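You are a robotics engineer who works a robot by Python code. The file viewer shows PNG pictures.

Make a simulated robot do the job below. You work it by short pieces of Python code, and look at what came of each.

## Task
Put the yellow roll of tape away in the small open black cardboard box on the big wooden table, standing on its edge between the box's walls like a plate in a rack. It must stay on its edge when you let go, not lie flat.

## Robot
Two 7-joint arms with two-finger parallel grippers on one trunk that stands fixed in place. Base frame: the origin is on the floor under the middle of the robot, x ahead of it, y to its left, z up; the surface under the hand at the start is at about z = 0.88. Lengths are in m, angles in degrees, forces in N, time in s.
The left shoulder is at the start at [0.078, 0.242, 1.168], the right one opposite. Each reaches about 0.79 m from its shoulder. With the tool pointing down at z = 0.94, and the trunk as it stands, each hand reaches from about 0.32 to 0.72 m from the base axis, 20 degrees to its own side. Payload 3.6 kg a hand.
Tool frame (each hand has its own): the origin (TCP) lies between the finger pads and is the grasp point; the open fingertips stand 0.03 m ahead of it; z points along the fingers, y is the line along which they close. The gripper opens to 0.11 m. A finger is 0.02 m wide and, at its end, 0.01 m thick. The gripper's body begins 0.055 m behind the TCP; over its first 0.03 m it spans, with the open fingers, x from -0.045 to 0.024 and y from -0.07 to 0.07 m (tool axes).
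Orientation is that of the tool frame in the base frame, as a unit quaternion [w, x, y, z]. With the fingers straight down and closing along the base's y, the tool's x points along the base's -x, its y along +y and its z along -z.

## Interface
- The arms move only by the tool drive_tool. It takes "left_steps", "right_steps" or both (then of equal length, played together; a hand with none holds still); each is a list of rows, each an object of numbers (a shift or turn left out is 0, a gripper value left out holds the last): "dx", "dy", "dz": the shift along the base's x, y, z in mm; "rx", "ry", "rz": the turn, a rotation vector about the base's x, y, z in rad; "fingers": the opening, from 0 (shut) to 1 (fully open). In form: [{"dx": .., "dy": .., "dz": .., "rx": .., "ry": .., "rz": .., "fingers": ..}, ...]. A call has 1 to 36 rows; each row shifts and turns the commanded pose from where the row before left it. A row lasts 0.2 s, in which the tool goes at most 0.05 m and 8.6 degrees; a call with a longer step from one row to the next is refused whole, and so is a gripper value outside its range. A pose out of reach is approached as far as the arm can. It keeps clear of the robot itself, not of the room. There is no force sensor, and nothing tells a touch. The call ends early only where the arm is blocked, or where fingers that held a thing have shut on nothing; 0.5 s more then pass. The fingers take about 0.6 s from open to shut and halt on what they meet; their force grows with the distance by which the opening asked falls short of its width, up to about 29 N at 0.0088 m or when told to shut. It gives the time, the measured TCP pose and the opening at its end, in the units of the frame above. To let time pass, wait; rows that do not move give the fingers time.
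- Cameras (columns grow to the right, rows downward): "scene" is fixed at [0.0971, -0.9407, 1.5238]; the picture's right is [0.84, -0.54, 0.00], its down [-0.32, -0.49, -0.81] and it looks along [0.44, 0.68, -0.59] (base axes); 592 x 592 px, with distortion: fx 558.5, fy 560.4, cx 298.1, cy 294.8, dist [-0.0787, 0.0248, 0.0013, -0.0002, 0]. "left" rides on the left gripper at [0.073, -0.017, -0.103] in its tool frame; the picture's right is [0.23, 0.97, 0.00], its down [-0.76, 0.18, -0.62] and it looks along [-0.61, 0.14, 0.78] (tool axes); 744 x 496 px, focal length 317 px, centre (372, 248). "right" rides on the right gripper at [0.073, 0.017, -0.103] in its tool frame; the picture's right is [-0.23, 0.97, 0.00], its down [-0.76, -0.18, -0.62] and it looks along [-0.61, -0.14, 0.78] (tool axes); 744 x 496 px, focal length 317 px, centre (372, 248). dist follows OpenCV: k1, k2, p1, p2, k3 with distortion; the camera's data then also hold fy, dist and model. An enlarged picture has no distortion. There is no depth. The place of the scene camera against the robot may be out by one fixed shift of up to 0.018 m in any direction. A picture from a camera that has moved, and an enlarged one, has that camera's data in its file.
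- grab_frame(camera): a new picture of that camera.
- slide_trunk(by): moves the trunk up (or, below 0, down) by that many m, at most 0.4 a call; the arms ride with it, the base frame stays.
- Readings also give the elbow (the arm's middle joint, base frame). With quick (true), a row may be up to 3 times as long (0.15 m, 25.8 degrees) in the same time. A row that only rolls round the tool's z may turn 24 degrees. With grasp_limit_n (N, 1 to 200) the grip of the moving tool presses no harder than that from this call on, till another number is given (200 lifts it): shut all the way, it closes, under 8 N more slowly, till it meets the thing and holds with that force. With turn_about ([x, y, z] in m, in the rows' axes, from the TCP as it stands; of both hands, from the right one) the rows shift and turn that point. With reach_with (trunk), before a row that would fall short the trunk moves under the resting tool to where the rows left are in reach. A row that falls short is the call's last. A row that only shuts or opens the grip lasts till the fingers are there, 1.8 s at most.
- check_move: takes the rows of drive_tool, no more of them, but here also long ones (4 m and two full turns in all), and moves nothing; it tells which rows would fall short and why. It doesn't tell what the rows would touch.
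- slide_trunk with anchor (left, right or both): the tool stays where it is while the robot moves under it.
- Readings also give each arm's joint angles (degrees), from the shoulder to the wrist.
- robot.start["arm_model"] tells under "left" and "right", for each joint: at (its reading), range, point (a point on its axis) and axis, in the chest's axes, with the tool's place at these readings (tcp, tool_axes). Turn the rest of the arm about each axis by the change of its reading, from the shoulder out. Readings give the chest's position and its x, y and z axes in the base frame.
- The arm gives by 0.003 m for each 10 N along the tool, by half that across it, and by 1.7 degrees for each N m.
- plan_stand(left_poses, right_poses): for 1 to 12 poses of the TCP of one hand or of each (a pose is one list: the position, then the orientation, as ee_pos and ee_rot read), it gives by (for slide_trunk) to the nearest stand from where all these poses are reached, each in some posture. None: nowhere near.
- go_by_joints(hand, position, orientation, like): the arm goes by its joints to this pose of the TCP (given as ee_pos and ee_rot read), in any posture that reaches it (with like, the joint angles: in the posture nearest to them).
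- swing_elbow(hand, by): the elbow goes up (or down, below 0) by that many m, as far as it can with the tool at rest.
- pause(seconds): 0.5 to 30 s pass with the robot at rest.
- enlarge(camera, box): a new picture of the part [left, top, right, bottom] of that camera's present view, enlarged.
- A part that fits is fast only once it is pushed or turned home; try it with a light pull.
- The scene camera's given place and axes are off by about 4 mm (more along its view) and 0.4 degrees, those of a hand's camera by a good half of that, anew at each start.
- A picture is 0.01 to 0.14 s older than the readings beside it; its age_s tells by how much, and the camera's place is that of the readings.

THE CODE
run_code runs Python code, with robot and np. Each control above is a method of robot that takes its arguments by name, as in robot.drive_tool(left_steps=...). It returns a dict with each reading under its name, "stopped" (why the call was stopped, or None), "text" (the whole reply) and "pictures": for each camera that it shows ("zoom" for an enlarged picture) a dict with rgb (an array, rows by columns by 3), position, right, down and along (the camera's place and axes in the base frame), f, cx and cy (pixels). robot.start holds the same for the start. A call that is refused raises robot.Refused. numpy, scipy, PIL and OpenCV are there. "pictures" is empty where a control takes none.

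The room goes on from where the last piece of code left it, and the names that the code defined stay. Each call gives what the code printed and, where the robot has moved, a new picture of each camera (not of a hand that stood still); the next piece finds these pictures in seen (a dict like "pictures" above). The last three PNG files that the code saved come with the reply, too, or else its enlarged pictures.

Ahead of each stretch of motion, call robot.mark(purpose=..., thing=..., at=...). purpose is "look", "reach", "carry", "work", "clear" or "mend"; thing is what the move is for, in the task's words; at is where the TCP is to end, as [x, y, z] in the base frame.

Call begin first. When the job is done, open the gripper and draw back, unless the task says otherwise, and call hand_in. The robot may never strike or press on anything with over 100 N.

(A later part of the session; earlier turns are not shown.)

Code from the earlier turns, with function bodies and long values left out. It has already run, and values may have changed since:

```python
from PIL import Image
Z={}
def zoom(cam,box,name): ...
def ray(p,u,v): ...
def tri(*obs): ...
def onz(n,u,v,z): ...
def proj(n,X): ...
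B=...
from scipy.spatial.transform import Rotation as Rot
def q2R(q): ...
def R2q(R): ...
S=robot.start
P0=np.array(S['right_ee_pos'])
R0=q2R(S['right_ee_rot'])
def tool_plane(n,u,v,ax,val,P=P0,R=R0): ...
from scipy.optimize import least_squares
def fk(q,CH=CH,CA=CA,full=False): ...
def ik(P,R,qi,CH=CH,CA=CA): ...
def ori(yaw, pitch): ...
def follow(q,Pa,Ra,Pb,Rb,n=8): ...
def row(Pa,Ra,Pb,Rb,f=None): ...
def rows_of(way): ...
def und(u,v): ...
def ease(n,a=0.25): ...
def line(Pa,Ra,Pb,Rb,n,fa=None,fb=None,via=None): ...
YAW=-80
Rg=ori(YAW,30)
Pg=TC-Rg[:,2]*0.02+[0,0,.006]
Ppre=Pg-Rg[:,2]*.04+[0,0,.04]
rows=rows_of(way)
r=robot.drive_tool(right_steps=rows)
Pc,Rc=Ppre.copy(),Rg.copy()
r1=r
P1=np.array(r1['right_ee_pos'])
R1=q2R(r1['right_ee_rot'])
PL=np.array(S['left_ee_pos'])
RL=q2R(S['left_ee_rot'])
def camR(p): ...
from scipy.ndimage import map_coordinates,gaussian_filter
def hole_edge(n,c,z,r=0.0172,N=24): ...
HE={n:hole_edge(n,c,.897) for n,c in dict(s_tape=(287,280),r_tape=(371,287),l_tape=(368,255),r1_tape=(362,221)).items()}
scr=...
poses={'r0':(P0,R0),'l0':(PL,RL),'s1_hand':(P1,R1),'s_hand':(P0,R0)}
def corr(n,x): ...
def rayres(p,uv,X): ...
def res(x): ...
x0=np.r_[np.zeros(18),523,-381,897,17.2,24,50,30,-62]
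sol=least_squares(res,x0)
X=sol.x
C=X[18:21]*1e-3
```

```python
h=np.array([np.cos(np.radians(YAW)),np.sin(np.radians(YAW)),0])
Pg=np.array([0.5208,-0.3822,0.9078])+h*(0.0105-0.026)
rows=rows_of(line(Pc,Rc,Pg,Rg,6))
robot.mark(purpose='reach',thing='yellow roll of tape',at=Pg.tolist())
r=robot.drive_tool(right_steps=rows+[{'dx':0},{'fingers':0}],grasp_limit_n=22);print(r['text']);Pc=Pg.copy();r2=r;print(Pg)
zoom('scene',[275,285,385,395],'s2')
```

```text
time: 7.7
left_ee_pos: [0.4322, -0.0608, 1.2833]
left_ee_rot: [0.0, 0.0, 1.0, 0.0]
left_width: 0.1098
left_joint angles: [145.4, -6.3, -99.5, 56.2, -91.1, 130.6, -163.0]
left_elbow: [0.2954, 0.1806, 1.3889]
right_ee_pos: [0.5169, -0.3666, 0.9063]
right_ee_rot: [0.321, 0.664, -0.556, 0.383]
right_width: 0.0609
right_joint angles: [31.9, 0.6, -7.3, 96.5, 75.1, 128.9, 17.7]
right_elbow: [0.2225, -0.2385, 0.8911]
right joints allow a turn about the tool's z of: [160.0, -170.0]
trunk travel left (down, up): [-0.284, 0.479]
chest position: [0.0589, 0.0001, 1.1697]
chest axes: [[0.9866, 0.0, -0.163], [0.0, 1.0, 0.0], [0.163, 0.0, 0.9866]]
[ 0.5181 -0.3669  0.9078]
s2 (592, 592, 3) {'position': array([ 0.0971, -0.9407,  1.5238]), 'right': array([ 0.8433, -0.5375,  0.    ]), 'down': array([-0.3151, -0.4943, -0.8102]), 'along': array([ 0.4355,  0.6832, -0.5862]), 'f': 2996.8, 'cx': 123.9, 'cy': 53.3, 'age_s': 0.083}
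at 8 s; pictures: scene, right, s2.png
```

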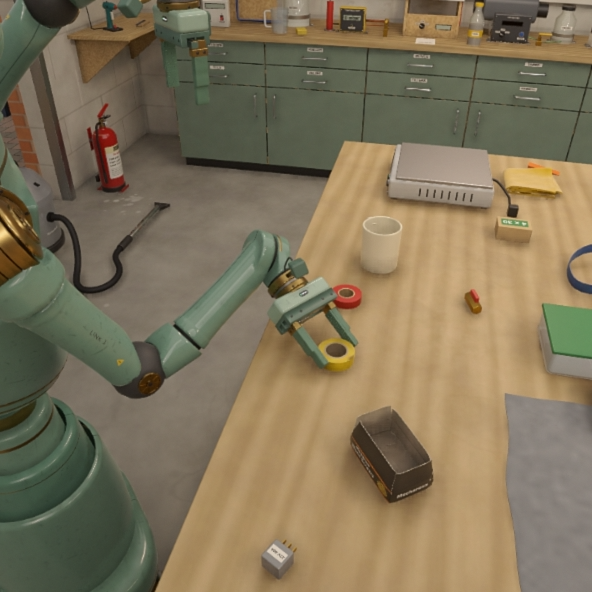

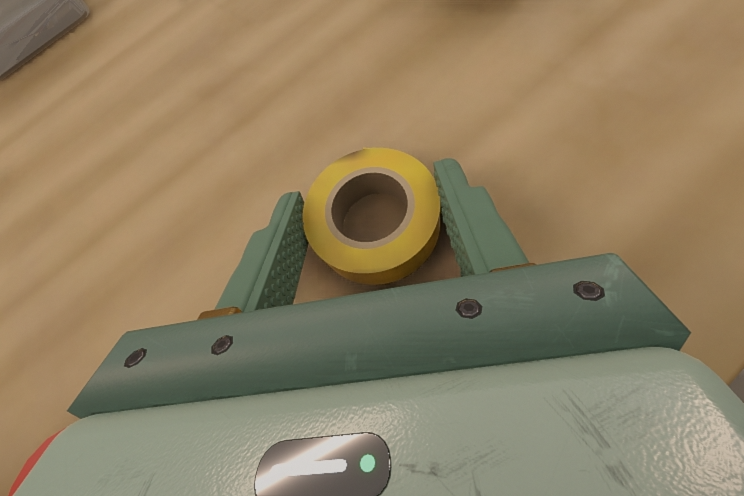

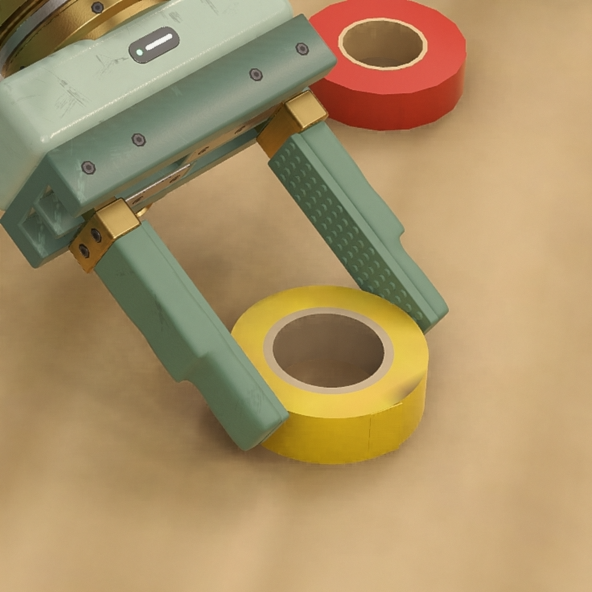

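```python
P2=np.array(r2['right_ee_pos']);R2=q2R(r2['right_ee_rot'])
zoom('right',[250,135,490,295],'r2_tape')
def fit_circle(p,E,z):
    pts=np.array([onz(p,*e,z) for e in E])[:,:2]
    s=least_squares(lambda x:np.linalg.norm(pts-x[:2],axis=1)-x[2],np.r_[pts.mean(0),.017],loss='soft_l1',f_scale=2e-4);return s.x,np.abs(s.fun).max()
c=((369.5-250)*3.1,(207.5-135)*3.1)
E2=hole_edge('r2_tape',c,.8995);fc=fit_circle(corr('r2_tape',X),E2,.8995);print(fc)
print(fit_circle(corr('s2',X),hole_edge('s2',(328,350),.9),.9))
Ct=R2.T@(np.r_[fc[0][:2],.890]-P2);At=R2.T@np.array([0,0,1.]);print(Ct,At)
YB=171.55;Rp=ori(YB,120);a_=-np.array([np.cos(np.radians(YB)),np.sin(np.radians(YB)),0]);b_=np.cross([0,0,1],a_)
print(Rp@Ct,Rp@At,a_,b_)
BO=np.array([0.4582,-0.5962,0])
Ph=BO-a_*0.0055+[0,0,0.998]
def carry(n=22):
    rv=Rot.from_matrix(Rp@Rg.T).as_rotvec();way=[]
    c1=Pg+[0,0,.10];c2=Ph+[0.015,0.06,.03]
    sr=np.r_[0,0,ease(n-2,.22)]
    for s,t in zip(ease(n),sr):
        way.append(((1-s)**3*Pg+3*s*(1-s)**2*c1+3*s*s*(1-s)*c2+s**3*Ph,Rot.from_rotvec(rv*t).as_matrix()@Rg,None))
    return way
way=carry();rows=rows_of(way)
e1=np.array([0,1.,0]);e2=np.cross(At,e1)
tp=np.array([Ct+.031*(np.cos(t)*e1+np.sin(t)*e2)+s*At for t in np.linspace(0,6.28,24) for s in(-.0095,.0095)])
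hp=np.array([[x,y,z] for x in(-.045,.024) for y in(-.07,.07) for z in(-.055,-.11)]+[[.1,.017,-.1],[.07,.017,-.09]]+[[x,y,.03] for x in(-.01,.01) for y in(-.041,.041)])
for P,R,_ in way: print(P,round((P+tp@R.T)[:,2].min(),3),round((P+hp@R.T)[:,2].min(),3))
print(max(np.degrees(np.linalg.norm([r['rx'],r['ry'],r['rz']])) for r in rows))
print(robot.check_move(right_steps=rows+[{'dz':-35},{'dz':-35}])['text'])
```

```text
r2_tape (496, 744, 3) {'position': array([ 0.4913, -0.3178,  1.0226]), 'right': array([-0.9792, -0.0568, -0.1948]), 'down': array([ 0.0147,  0.9377, -0.3471]), 'along': array([ 0.2024, -0.3428, -0.9174]), 'f': 982.2, 'cx': 378.2, 'cy': 350.3, 'age_s': 0.039}
(array([ 0.5204, -0.3834,  0.0173]), np.float64(3.380000290974586e-05))
(array([ 0.5202, -0.3822,  0.0172]), np.float64(0.0001711198925124502))
[-0.0055 -0.0005  0.023 ] [ 0.8658  0.0004 -0.5004]
[ 0.016  -0.0029 -0.0171] [-0.9891  0.1473  0.0005] [ 0.9891 -0.1469 -0.    ] [ 0.1469  0.9891 -0.    ]
[ 0.5181 -0.3669  0.9078] 0.882 0.884
[ 0.5181 -0.367   0.9094] 0.884 0.886
[ 0.518  -0.3672  0.9143] 0.888 0.891
[ 0.5177 -0.3681  0.9221] 0.896 0.898
[ 0.517  -0.3707  0.9323] 0.904 0.906
[ 0.5155 -0.3758  0.9446] 0.914 0.916
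[ 0.5129 -0.3846  0.958 ] 0.924 0.926
[ 0.5095 -0.3959  0.9698] 0.932 0.933
[ 0.5055 -0.4093  0.98  ] 0.939 0.94
[ 0.5011 -0.4245  0.9887] 0.944 0.946
[ 0.4962 -0.4411  0.9959] 0.949 0.952
[ 0.4911 -0.4587  1.0016] 0.952 0.956
[ 0.4858 -0.4769  1.0059] 0.955 0.96
[ 0.4804 -0.4955  1.0089] 0.957 0.964
[ 0.4751 -0.5139  1.0104] 0.957 0.967
[ 0.47   -0.532   1.0107] 0.958 0.968
[ 0.4651 -0.5492  1.0097] 0.957 0.968
[ 0.4607 -0.5652  1.0074] 0.955 0.967
[ 0.4575 -0.5772  1.0047] 0.954 0.967
[ 0.4552 -0.5857  1.0021] 0.953 0.967
[ 0.4538 -0.5913  0.9999] 0.951 0.967
[ 0.453  -0.5944  0.9985] 0.95 0.967
[ 0.4528 -0.5954  0.998 ] 0.95 0.967
8.388501991879581
every row is in reach
at 8 s; pictures: scene, r2_tape.png
```

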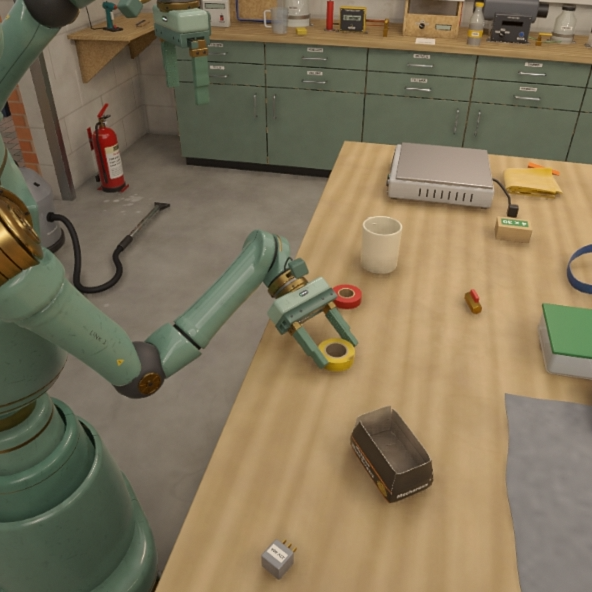

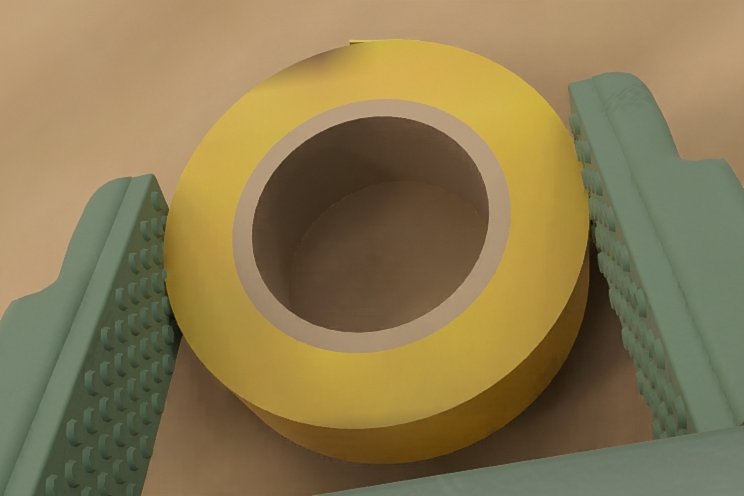

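```python
def carry(n=24):
    rv=Rot.from_matrix(Rp@Rg.T).as_rotvec();way=[]
    c1=Pg+[0,0,.11];c2=Ph+[0.012,0.045,.04]
    sr=np.r_[0,0,ease(n-2,.22)]
    for s,t in zip(ease(n),sr):
        way.append(((1-s)**3*Pg+3*s*(1-s)**2*c1+3*s*s*(1-s)*c2+s**3*Ph,Rot.from_rotvec(rv*t).as_matrix()@Rg,None))
    return way
rows=rows_of(carry())
robot.mark(purpose='carry',thing='yellow roll of tape',at=[float(Ph[0]),float(Ph[1]),0.931])
r=robot.drive_tool(right_steps=rows);print(r['text']);Pc,Rc=Ph.copy(),Rp.copy();r3=r;print(Ph,R2q(Rp))
zoom('right',[250,135,490,295],'r3_tape');zoom('right',[180,0,555,250],'r3_box');zoom('scene',[315,360,465,510],'s3')
```

```text
time: 12.9
left_ee_pos: [0.4324, -0.061, 1.2833]
left_ee_rot: [0.0, 0.0, 1.0, 0.0]
left_width: 0.1098
left_joint angles: [145.4, -6.3, -99.5, 56.2, -91.1, 130.6, -163.1]
left_elbow: [0.2954, 0.1806, 1.3889]
right_ee_pos: [0.4527, -0.5942, 0.9965]
right_ee_rot: [0.257, 0.069, 0.964, -0.02]
right_width: 0.0609
right_joint angles: [77.7, 7.3, 71.8, 97.7, 88.2, 139.7, 48.5]
right_elbow: [0.3658, -0.3098, 1.066]
right joints allow a turn about the tool's z of: [120.0, -220.0]
trunk travel left (down, up): [-0.284, 0.479]
chest position: [0.0591, 0.0, 1.1697]
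chest axes: [[0.9866, 0.0, -0.1632], [0.0, 1.0, 0.0002], [0.1632, -0.0002, 0.9866]]
[ 0.4528 -0.5954  0.998 ] [0.25811568521974887, 0.07116299212594232, 0.9633008514705582, -0.019068066271128586]
r3_tape (496, 744, 3) {'position': array([ 0.3415, -0.5608,  1.0493]), 'right': array([0.335 , 0.9358, 0.1099]), 'down': array([ 0.3201, -0.2228,  0.9209]), 'along': array([ 0.8861, -0.2733, -0.3742]), 'f': 982.2, 'cx': 378.2, 'cy': 350.3, 'age_s': 0.029}
r3_box (496, 744, 3) {'position': array([ 0.3415, -0.5608,  1.0493]), 'right': array([0.335 , 0.9358, 0.1099]), 'down': array([ 0.3201, -0.2228,  0.9209]), 'along': array([ 0.8861, -0.2733, -0.3742]), 'f': 628.6, 'cx': 380.9, 'cy': 492.0, 'age_s': 0.029}
s3 (592, 592, 3) {'position': array([ 0.0971, -0.9407,  1.5238]), 'right': array([ 0.8433, -0.5375,  0.    ]), 'down': array([-0.3151, -0.4943, -0.8102]), 'along': array([ 0.4355,  0.6832, -0.5862]), 'f': 2162.1, 'cx': -65.5, 'cy': -251.9, 'age_s': 0.107}
at 13 s; pictures: scene, right, r3_tape.png, r3_box.png, s3.png
```

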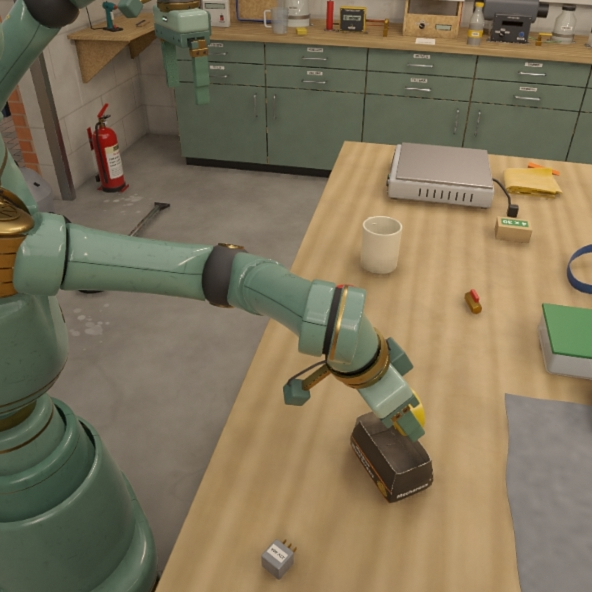

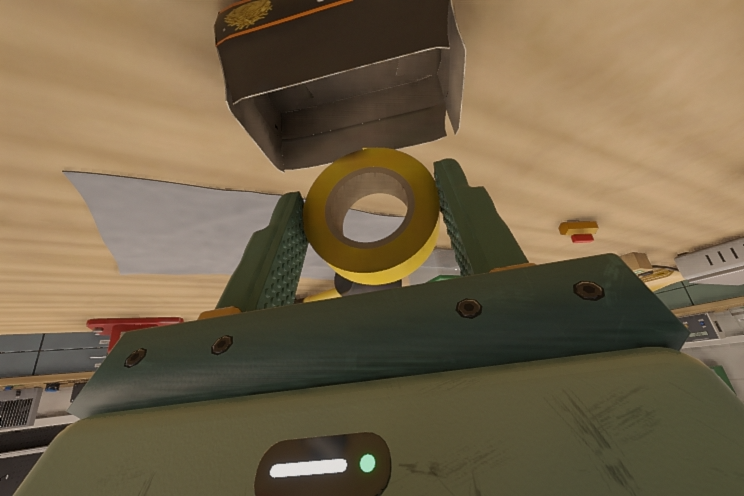

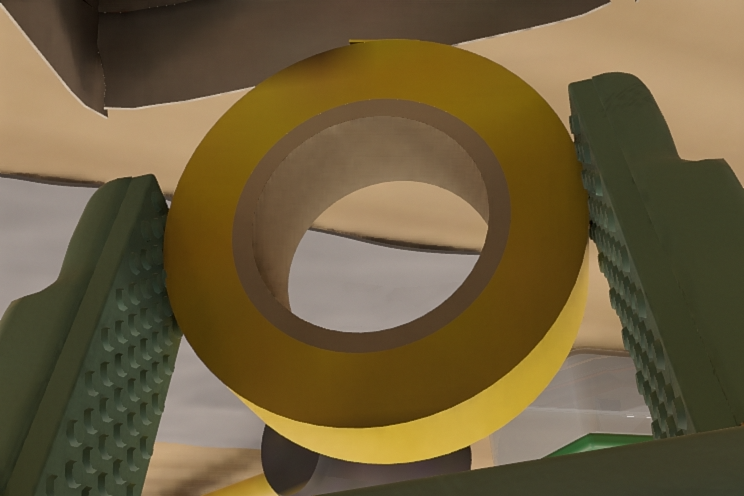

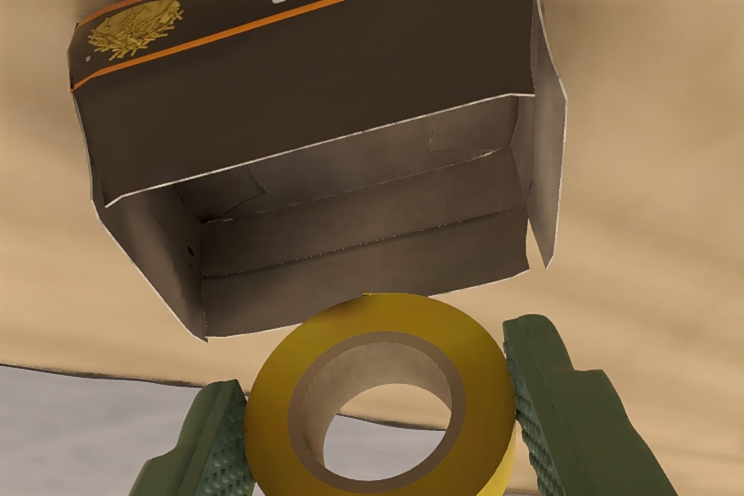

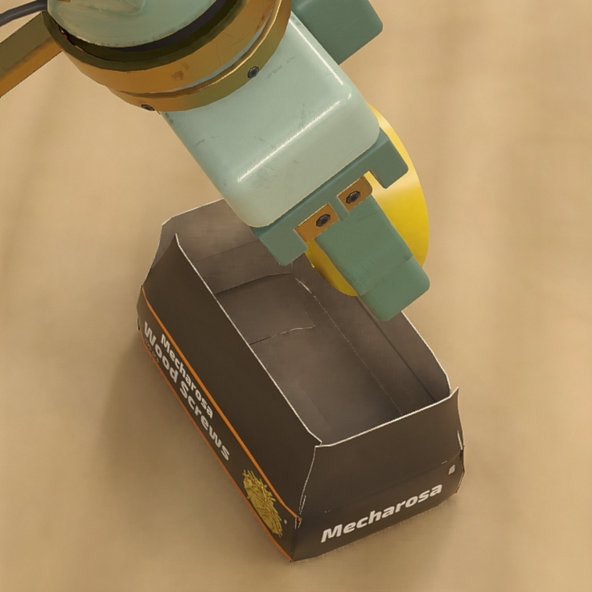

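```python
P3=np.array(r3['right_ee_pos']);R3=q2R(r3['right_ee_rot'])
B3={'near flap top -y':(106,207),'near flap top +y':(534,96),'far flap +y':(529,269),'far flap -y':(206,338),'end flap -y far':(207,342),'end flap -y near':(92,201),'end+y far':(547,268),'end+y near':(567,98),'orange top -y':(72,90)}
F=np.stack([a_,b_,[0,0,1]])
for k,e in B3.items():
    x,er=tri((corr('s_box',X),*B[k][0]),(corr('r_box',X),*B[k][1]),(corr('r3_box',X),*e))
    print(k,x,(F@(x-P3)*1000).round(1),(er*1000).round(1),(F@(onz(corr('r3_box',X),*e,x[2])-P3)*1000).round(1))
for k,o in {'floor +y tick':[('s_box',309,250),('r_box',487,303),('r3_box',429,150)],'floor -y tick':[('r_box',310,317),('r3_box',266,192)]}.items():
    x,er=tri(*[(corr(n,X),u,v) for n,u,v in o]);print(k,x,(F@(x-P3)*1000).round(1),er)
for n,e in [('near',(310,146)),('far',(440,293)),('far',(280,327)),('-y',(140,273)),('+y',(560,170))]:
    print(n,(F@(onz(corr('r3_box',X),*e,.9345 if len(n)>2 else .936)-P3)*1000).round(1))
print('tape',F@R3@Ct*1000,F@R3@At)
for t in [(0.01,-0.0405,0.03),(-0.01,-0.0405,0.03)]: print(proj(corr('s3',X),P3+R3@np.array(t)))
zoom('right',[200,20,480,180],'r3b')
im=Z['r3b']['rgb'].astype(float);Image.fromarray((255*(im/255)**.55).astype('uint8')).save('r3b.png')
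```

```text
near flap top -y [ 0.4257 -0.6411  0.9334] [-19.8 -50.4 -63.1] [0.3 0.7 0.9] [-21.  -50.2 -63.1]
near flap top +y [ 0.4397 -0.5477  0.9337] [-19.7  44.  -62.8] [1.  0.6 1.5] [-21.2  43.  -62.8]
far flap +y [ 0.491  -0.5549  0.9333] [ 32.1  44.5 -63.2] [1.2 0.7 1.7] [ 30.   43.2 -63.2]
far flap -y [ 0.4752 -0.6486  0.9334] [ 30.3 -50.5 -63.1] [0.4 0.9 1. ] [ 28.8 -50.6 -63.1]
end flap -y far [ 0.477  -0.6493  0.9344] [ 32.1 -51.  -62.1] [1.2 0.8 1.7] [ 29.4 -50.5 -62.1]
end flap -y near [ 0.4226 -0.6418  0.9352] [-22.8 -51.5 -61.3] [0.9 0.8 1.5] [-24.7 -51.  -61.3]
end+y far [ 0.4921 -0.5505  0.9341] [ 32.6  49.1 -62.4] [1.3 0.8 1.7] [ 30.2  47.9 -62.4]
end+y near [ 0.4375 -0.5426  0.9369] [-22.6  48.8 -59.6] [0.4 0.6 0.8] [-21.6  48.7 -59.6]
orange top -y [ 0.4173 -0.6449  0.9048] [-27.5 -55.3 -91.7] [0.9 0.5 1.3] [-29.1 -55.1 -91.7]
floor +y tick [ 0.4872 -0.5755  0.8812] [  31.4   23.5 -115.3] [0.0008 0.0009 0.0015]
floor -y tick [ 0.4849 -0.6322  0.8724] [  37.4  -32.9 -124.1] [0.0003 0.0003]
near [-23.7  -2.7 -62. ]
far [ 30.3  18.4 -62. ]
far [ 29.8 -28.2 -62. ]
-y [ -3.2 -52.5 -60.5]
+y [ -3.7  48.8 -60.5]
tape [ 16.254   -0.5026 -17.1713] [-1.     -0.0033  0.0028]
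[385.3943 330.7173]
[435.2612 292.3255]
r3b (496, 744, 3) {'position': array([ 0.3415, -0.5608,  1.0493]), 'right': array([0.335 , 0.9358, 0.1099]), 'down': array([ 0.3201, -0.2228,  0.9209]), 'along': array([ 0.8861, -0.2733, -0.3742]), 'f': 841.9, 'cx': 457.0, 'cy': 641.3, 'age_s': 0.029}
at 13 s; pictures: r3b.png
```

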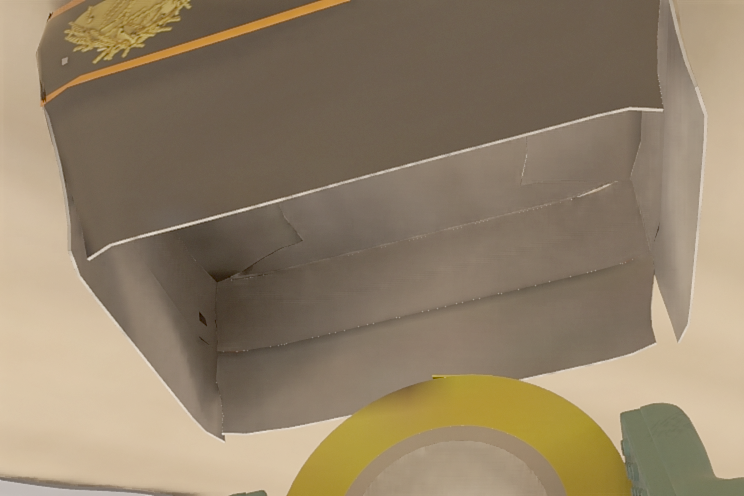

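```python
Pd=Pc-a_*0.0015-b_*0.0012+[0,0,-0.0655]
rows=rows_of(line(Pc,Rc,Pd,Rc,9,via=np.r_[Pd[:2],Pc[2]-0.04]))
robot.mark(purpose='carry',thing='yellow roll of tape',at=Pd.tolist())
r=robot.drive_tool(right_steps=rows);print(r['text']);Pc=Pd.copy();r4=r;print(Pd)
zoom('right',[250,135,490,295],'r4_tape');zoom('right',[180,70,555,320],'r4_box');zoom('scene',[335,395,450,510],'s4')
```

```text
time: 15.0
left_ee_pos: [0.4324, -0.061, 1.2832]
left_ee_rot: [0.0, 0.0, 1.0, 0.0]
left_width: 0.1098
left_joint angles: [145.4, -6.3, -99.5, 56.2, -91.1, 130.6, -163.1]
left_elbow: [0.2954, 0.1806, 1.3889]
right_ee_pos: [0.4498, -0.5947, 0.9315]
right_ee_rot: [0.257, 0.069, 0.964, -0.021]
right_width: 0.0609
right_joint angles: [69.6, 5.9, 76.1, 96.4, 102.9, 129.8, 56.0]
right_elbow: [0.3481, -0.3047, 1.0196]
right joints allow a turn about the tool's z of: [120.0, -280.0]
trunk travel left (down, up): [-0.284, 0.479]
chest position: [0.0591, -0.0001, 1.1697]
chest axes: [[0.9866, 0.0, -0.1632], [0.0, 1.0, 0.0003], [0.1632, -0.0002, 0.9866]]
[ 0.4511 -0.5964  0.9325]
r4_tape (496, 744, 3) {'position': array([ 0.3391, -0.5616,  0.985 ]), 'right': array([0.3356, 0.9355, 0.1107]), 'down': array([ 0.3217, -0.2242,  0.9199]), 'along': array([ 0.8854, -0.2731, -0.3761]), 'f': 982.2, 'cx': 378.2, 'cy': 350.3, 'age_s': 0.039}
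r4_box (496, 744, 3) {'position': array([ 0.3391, -0.5616,  0.985 ]), 'right': array([0.3356, 0.9355, 0.1107]), 'down': array([ 0.3217, -0.2242,  0.9199]), 'along': array([ 0.8854, -0.2731, -0.3761]), 'f': 628.6, 'cx': 380.9, 'cy': 353.2, 'age_s': 0.039}
s4 (592, 592, 3) {'position': array([ 0.0971, -0.9407,  1.5238]), 'right': array([ 0.8433, -0.5375,  0.    ]), 'down': array([-0.3151, -0.4943, -0.8102]), 'along': array([ 0.4355,  0.6832, -0.5862]), 'f': 2809.2, 'cx': -185.3, 'cy': -503.5, 'age_s': 0.084}
at 15 s; pictures: scene, right, r4_tape.png, r4_box.png, s4.png
```

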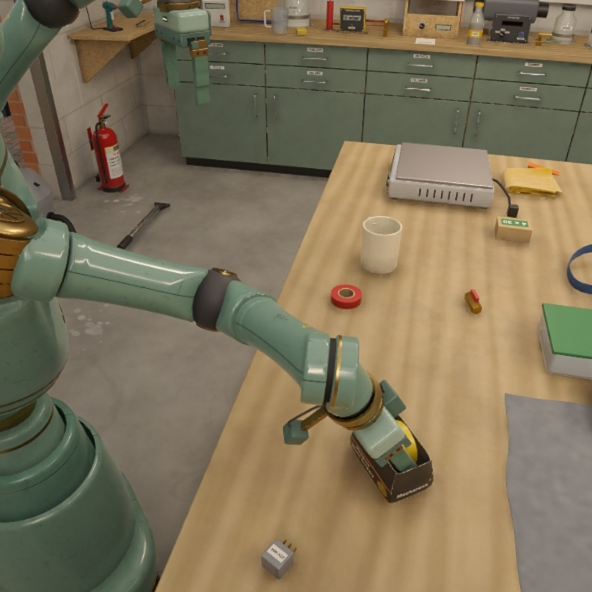

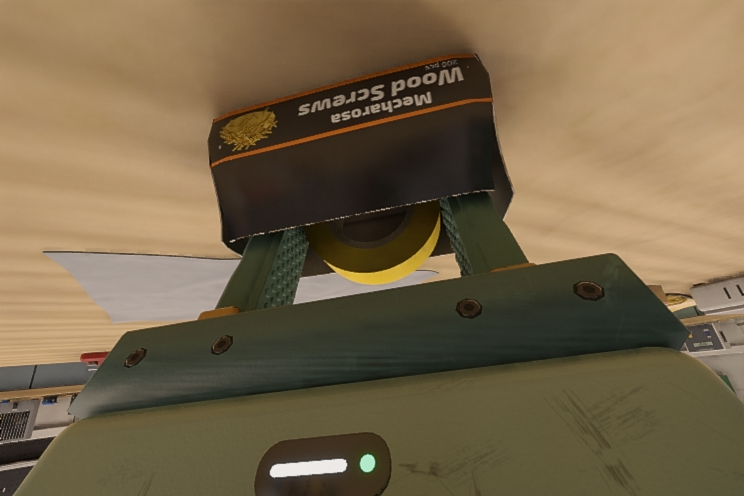

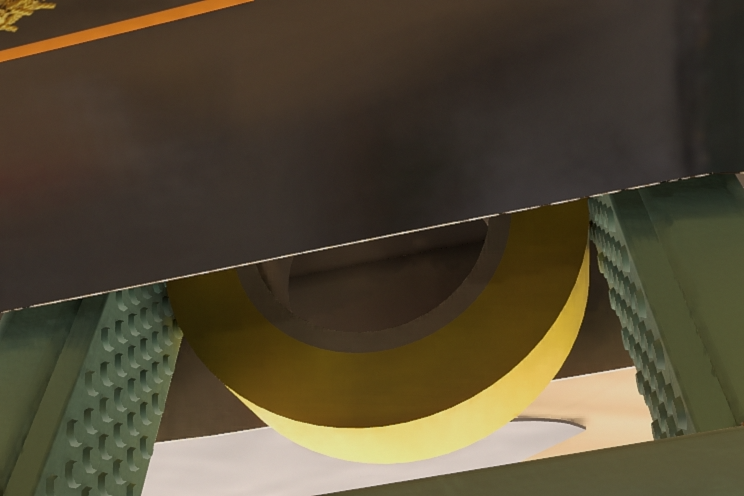

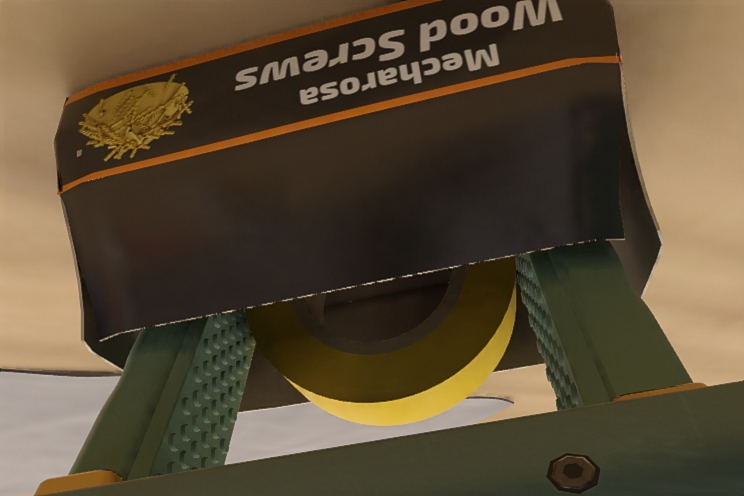

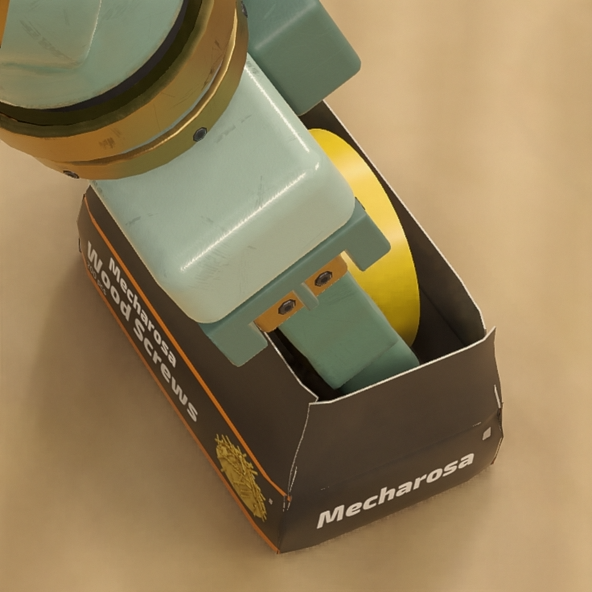

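```python
P4=np.array(r4['right_ee_pos']);R4=q2R(r4['right_ee_rot'])
B4={'near flap top -y':(100,341),'near flap top +y':(624,239),'end flap -y near':(84,339),'end+y near':(661,244),'orange top -y':(59,192)}
for k,e in B4.items():
    x,er=tri((corr('s_box',X),*B[k][0]),(corr('r_box',X),*B[k][1]),(corr('r3_box',X),*B3[k]),(corr('r4_box',X),*e))
    o,d=ray(corr('r4_box',X),*e);x2=o+d*(d@(x-o))
    print(k,x,(F@(x-P4)*1000).round(1),(er*1000).round(1),(F@(x2-P4)*1000).round(1))
x,er=tri((corr('s_box',X),270,501),(corr('r_box',X),167,154),(corr('r3_box',X),88,59),(corr('r4_box',X),80,153));print(x,er)
x,er=tri((corr('s_box',X),279,552),(corr('r_box',X),167,134),(corr('r4_box',X),67,98));print(x,er)
print('tape centre',P4+R4@Ct,F@R4@At)
```

```text
near flap top -y [ 0.4256 -0.6412  0.9334] [-17.1 -49.6   1.9] [0.4 0.8 0.8 0.4] [-17.4 -49.9   1.8]
near flap top +y [ 0.4399 -0.5477  0.9333] [-16.7  45.    1.8] [1.2 0.6 1.4 0.3] [-16.8  44.9   1.6]
end flap -y near [ 0.4227 -0.642   0.9346] [-19.9 -50.8   3.1] [1.3 1.  1.2 0.8] [-20.4 -51.    2.4]
end+y near [ 0.4375 -0.5428  0.9368] [-19.8  49.6   5.3] [0.4 0.7 0.8 0.4] [-19.7  49.2   5.3]
orange top -y [ 0.4172 -0.645   0.9045] [-24.9 -54.6 -27. ] [1.1 0.7 1.1 0.8] [-25.5 -55.  -27.3]
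[ 0.4161 -0.64    0.8981] [0.0009 0.0009 0.0009 0.0008]
[ 0.4168 -0.645   0.882 ] [0.001  0.0004 0.0013]
tape centre [ 0.4658 -0.5976  0.9143] [-1.     -0.0028  0.0026]
at 15 s; pictures: none, as the robot has not moved
```

```python
Pd=Pc-b_*0.0005+[0,0,-0.0013]
robot.mark(purpose='clear',thing='yellow roll of tape',at=Pd.tolist())
r=robot.drive_tool(right_steps=[row(Pc,Rc,Pd,Rc),{'fingers':0.602}]);print(r['text']);Pc=Pd.copy();r5=r
zoom('right',[180,70,555,320],'r5_box');zoom('scene',[335,395,450,510],'s5')
```

```text
time: 16.0
left_ee_pos: [0.4323, -0.061, 1.2832]
left_ee_rot: [0.0, 0.0, 1.0, 0.0]
left_width: 0.1098
left_joint angles: [145.4, -6.3, -99.5, 56.2, -91.1, 130.6, -163.1]
left_elbow: [0.2954, 0.1806, 1.3889]
right_ee_pos: [0.4509, -0.597, 0.9303]
right_ee_rot: [0.256, 0.068, 0.964, -0.021]
right_width: 0.0658
right_joint angles: [69.6, 6.0, 76.2, 96.2, 103.0, 129.6, 56.1]
right_elbow: [0.3502, -0.3053, 1.0191]
right joints allow a turn about the tool's z of: [120.0, -280.0]
trunk travel left (down, up): [-0.284, 0.479]
chest position: [0.0591, 0.0, 1.1697]
chest axes: [[0.9866, 0.0, -0.1631], [0.0, 1.0, 0.0002], [0.1631, -0.0002, 0.9866]]
r5_box (496, 744, 3) {'position': array([ 0.3378, -0.5626,  0.9841]), 'right': array([0.3335, 0.9365, 0.1079]), 'down': array([ 0.3229, -0.221 ,  0.9203]), 'along': array([ 0.8857, -0.2721, -0.3761]), 'f': 628.6, 'cx': 380.9, 'cy': 353.2, 'age_s': 0.043}
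s5 (592, 592, 3) {'position': array([ 0.0971, -0.9407,  1.5238]), 'right': array([ 0.8433, -0.5375,  0.    ]), 'down': array([-0.3151, -0.4943, -0.8102]), 'along': array([ 0.4355,  0.6832, -0.5862]), 'f': 2809.2, 'cx': -185.3, 'cy': -503.5, 'age_s': 0.088}
at 16 s; pictures: scene, right, r5_box.png, s5.png
```

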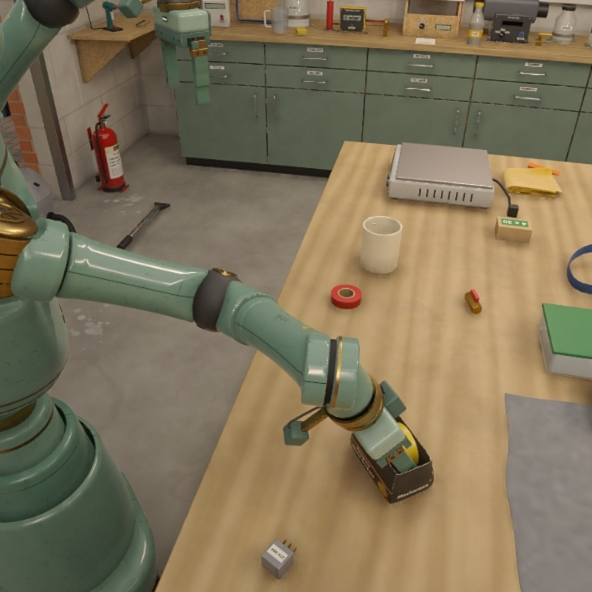

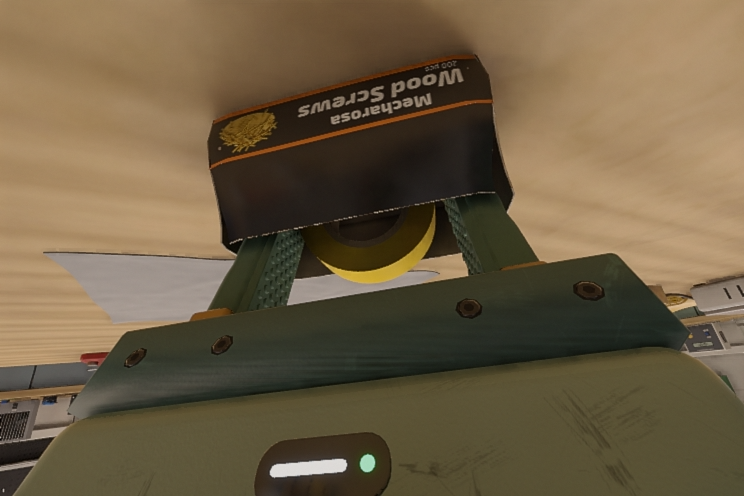

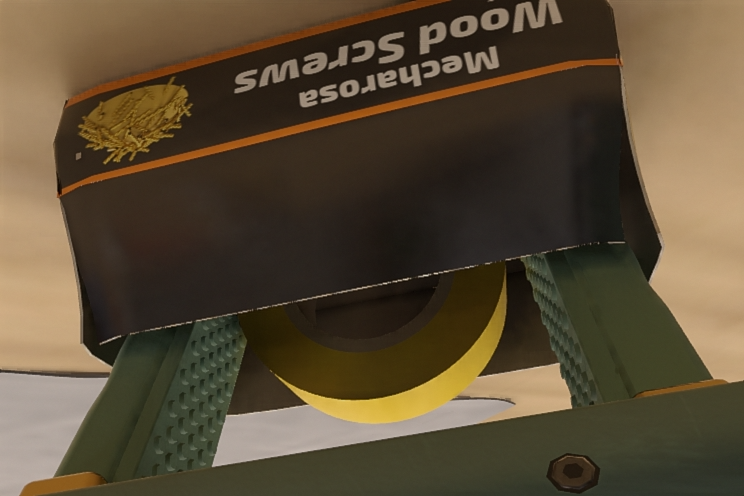

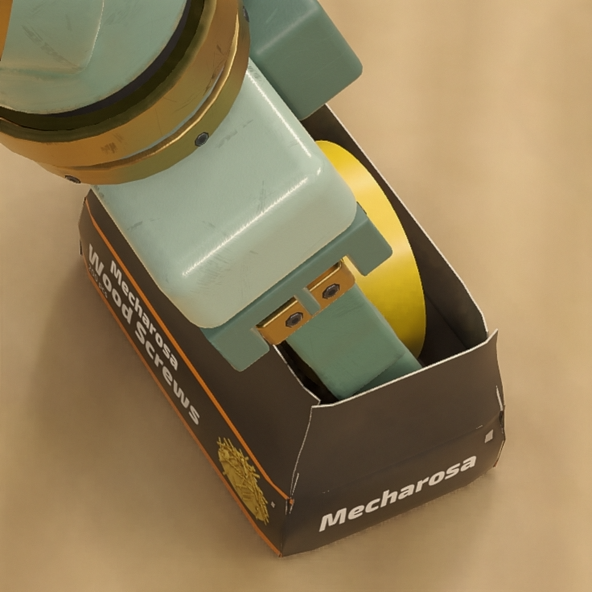

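```python
way=[(Pc,Rc,None)]
zs=[3,9,17,27,39,53,68,83,97,108,116,120]
back=[0,0,0,0,0,1,4,10,19,29,37,41]
fs=[None]*7+[.7,.8,.9,1,1]
for z,k,f in zip(zs,back,fs): way.append((Pc+b_*0.0005+np.array([0,0,z*1e-3])-a_*k*1e-3,Rc,f))
rows=rows_of(way);c=robot.check_move(right_steps=rows);print(c['text'])
if c['text'].startswith('every row'):
    robot.mark(purpose='clear',thing='yellow roll of tape',at=way[-1][0].tolist())
    r=robot.drive_tool(right_steps=rows);print(r['text']);Pc=way[-1][0].copy();r6=r
    zoom('right',[230,0,440,140],'r6_box');zoom('scene',[335,395,450,510],'s6')
```

```text
every row is in reach
time: 18.8
left_ee_pos: [0.4323, -0.061, 1.2832]
left_ee_rot: [0.0, 0.0, 1.0, 0.0]
left_width: 0.1098
left_joint angles: [145.4, -6.3, -99.5, 56.2, -91.1, 130.7, -163.1]
left_elbow: [0.2954, 0.1806, 1.3889]
right_ee_pos: [0.4085, -0.5891, 1.0522]
right_ee_rot: [0.258, 0.07, 0.963, -0.022]
right_width: 0.11
right_joint angles: [92.7, 6.4, 75.9, 105.2, 69.2, 141.2, 32.8]
right_elbow: [0.3812, -0.3041, 1.1398]
right joints allow a turn about the tool's z of: [150.0, -220.0]
trunk travel left (down, up): [-0.284, 0.479]
chest position: [0.0591, 0.0, 1.1695]
chest axes: [[0.9866, 0.0, -0.1632], [0.0, 1.0, 0.0002], [0.1632, -0.0002, 0.9866]]
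r6_box (496, 744, 3) {'position': array([ 0.2975, -0.5558,  1.1048]), 'right': array([0.3357, 0.9357, 0.1083]), 'down': array([ 0.3179, -0.2209,  0.922 ]), 'along': array([ 0.8867, -0.2752, -0.3716]), 'f': 1122.5, 'cx': 503.1, 'cy': 878.6, 'age_s': 0.023}
s6 (592, 592, 3) {'position': array([ 0.0971, -0.9407,  1.5238]), 'right': array([ 0.8433, -0.5375,  0.    ]), 'down': array([-0.3151, -0.4943, -0.8102]), 'along': array([ 0.4355,  0.6832, -0.5862]), 'f': 2809.2, 'cx': -185.3, 'cy': -503.5, 'age_s': 0.101}
at 19 s; pictures: scene, right, r6_box.png, s6.png
```

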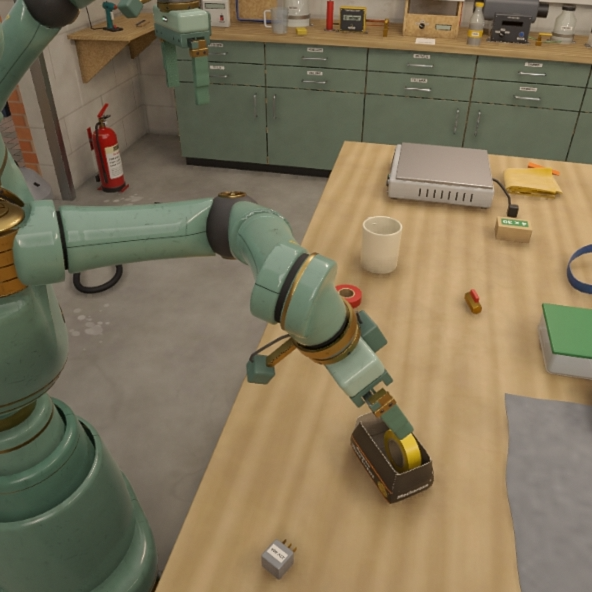

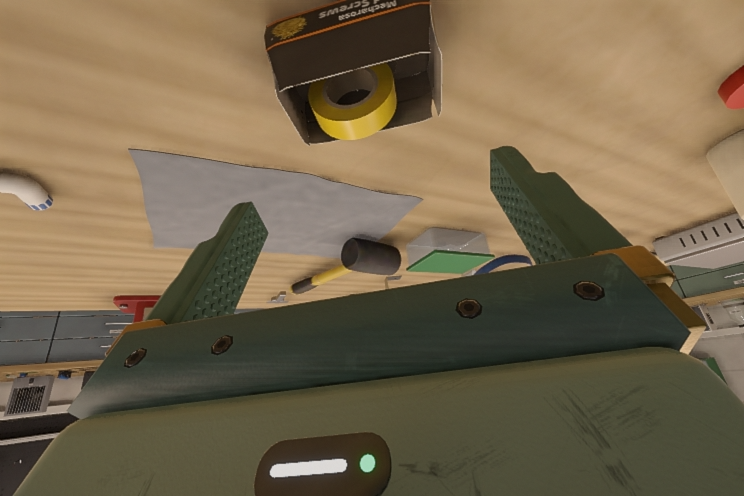

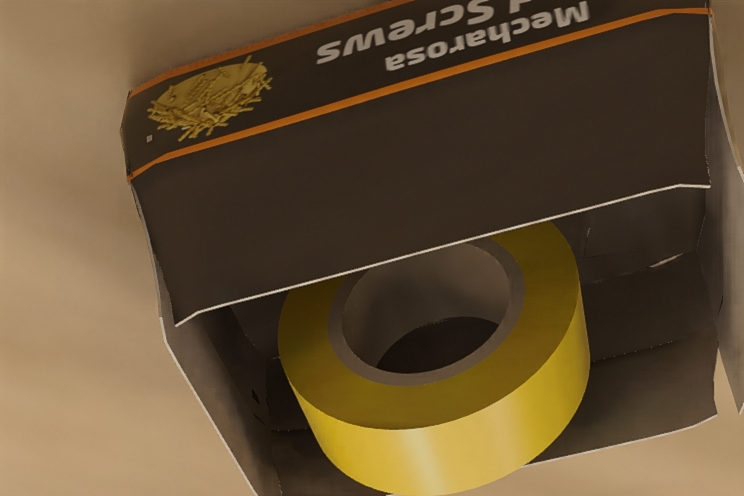

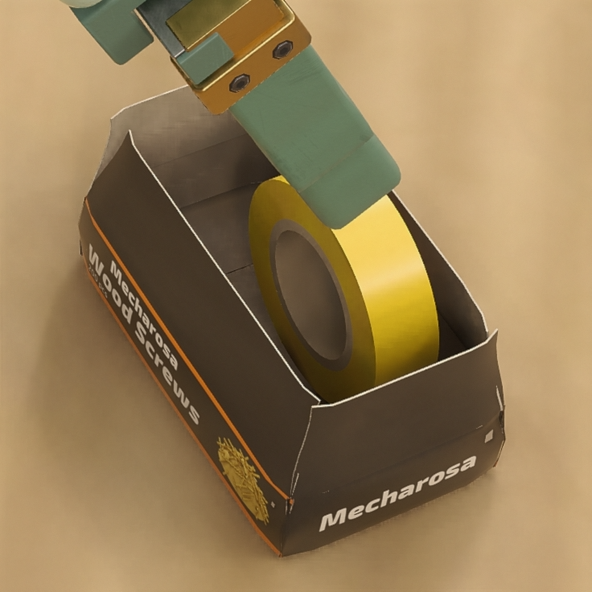

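```python
robot.pause(seconds=1.5)
zoom('scene',[335,395,450,510],'s7');zoom('right',[230,0,455,150],'r7')
print(tri((corr('s6',X),311,296),(corr('r6_box',X),426,307)))
print(np.abs(gaussian_filter(Z['s7']['rgb'].astype(float)-Z['s6']['rgb'],(2,2,0))).max())
```

```text
s7 (592, 592, 3) {'position': array([ 0.0971, -0.9407,  1.5238]), 'right': array([ 0.8433, -0.5375,  0.    ]), 'down': array([-0.3151, -0.4943, -0.8102]), 'along': array([ 0.4355,  0.6832, -0.5862]), 'f': 2809.2, 'cx': -185.3, 'cy': -503.5, 'age_s': 0.075}
r7 (496, 744, 3) {'position': array([ 0.2977, -0.5559,  1.1048]), 'right': array([0.3357, 0.9357, 0.1081]), 'down': array([ 0.319 , -0.221 ,  0.9217]), 'along': array([ 0.8863, -0.275 , -0.3726]), 'f': 1047.7, 'cx': 469.5, 'cy': 820.1, 'age_s': 0.03}
(array([ 0.4564, -0.606 ,  0.9148]), array([0.0008, 0.0008]))
18.009233272567492
at 20 s; pictures: scene, s7.png, r7.png
```

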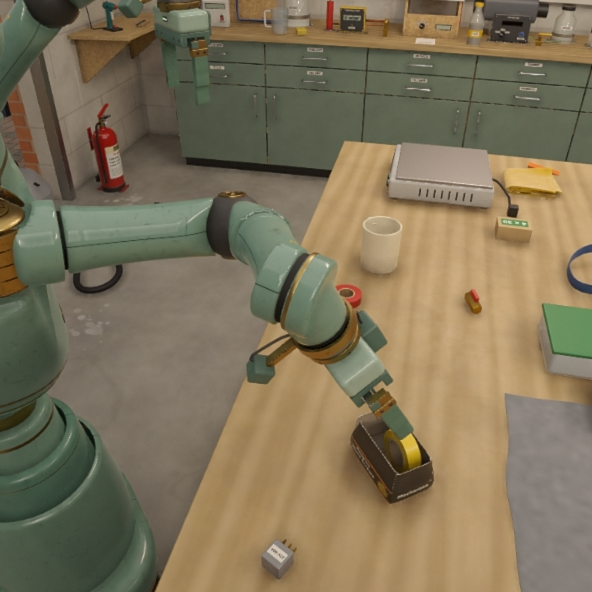

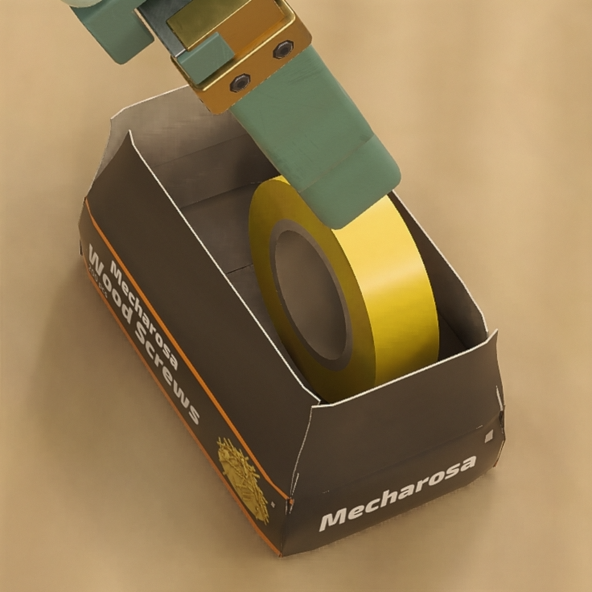

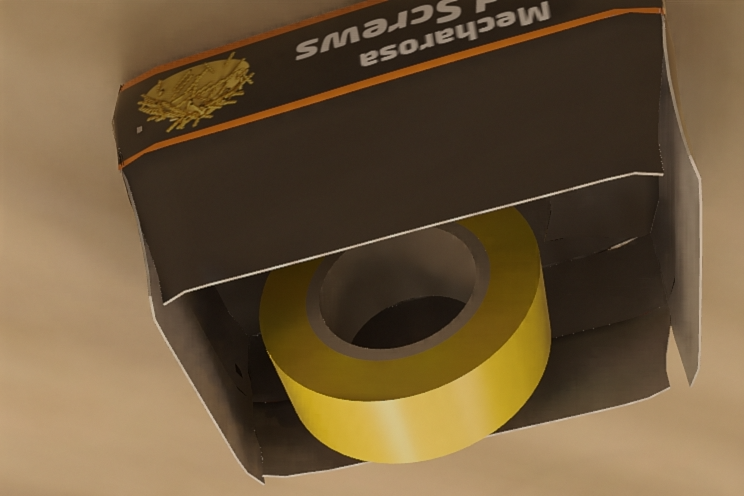

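Request:
hand_in()

```text
Handed in.
```

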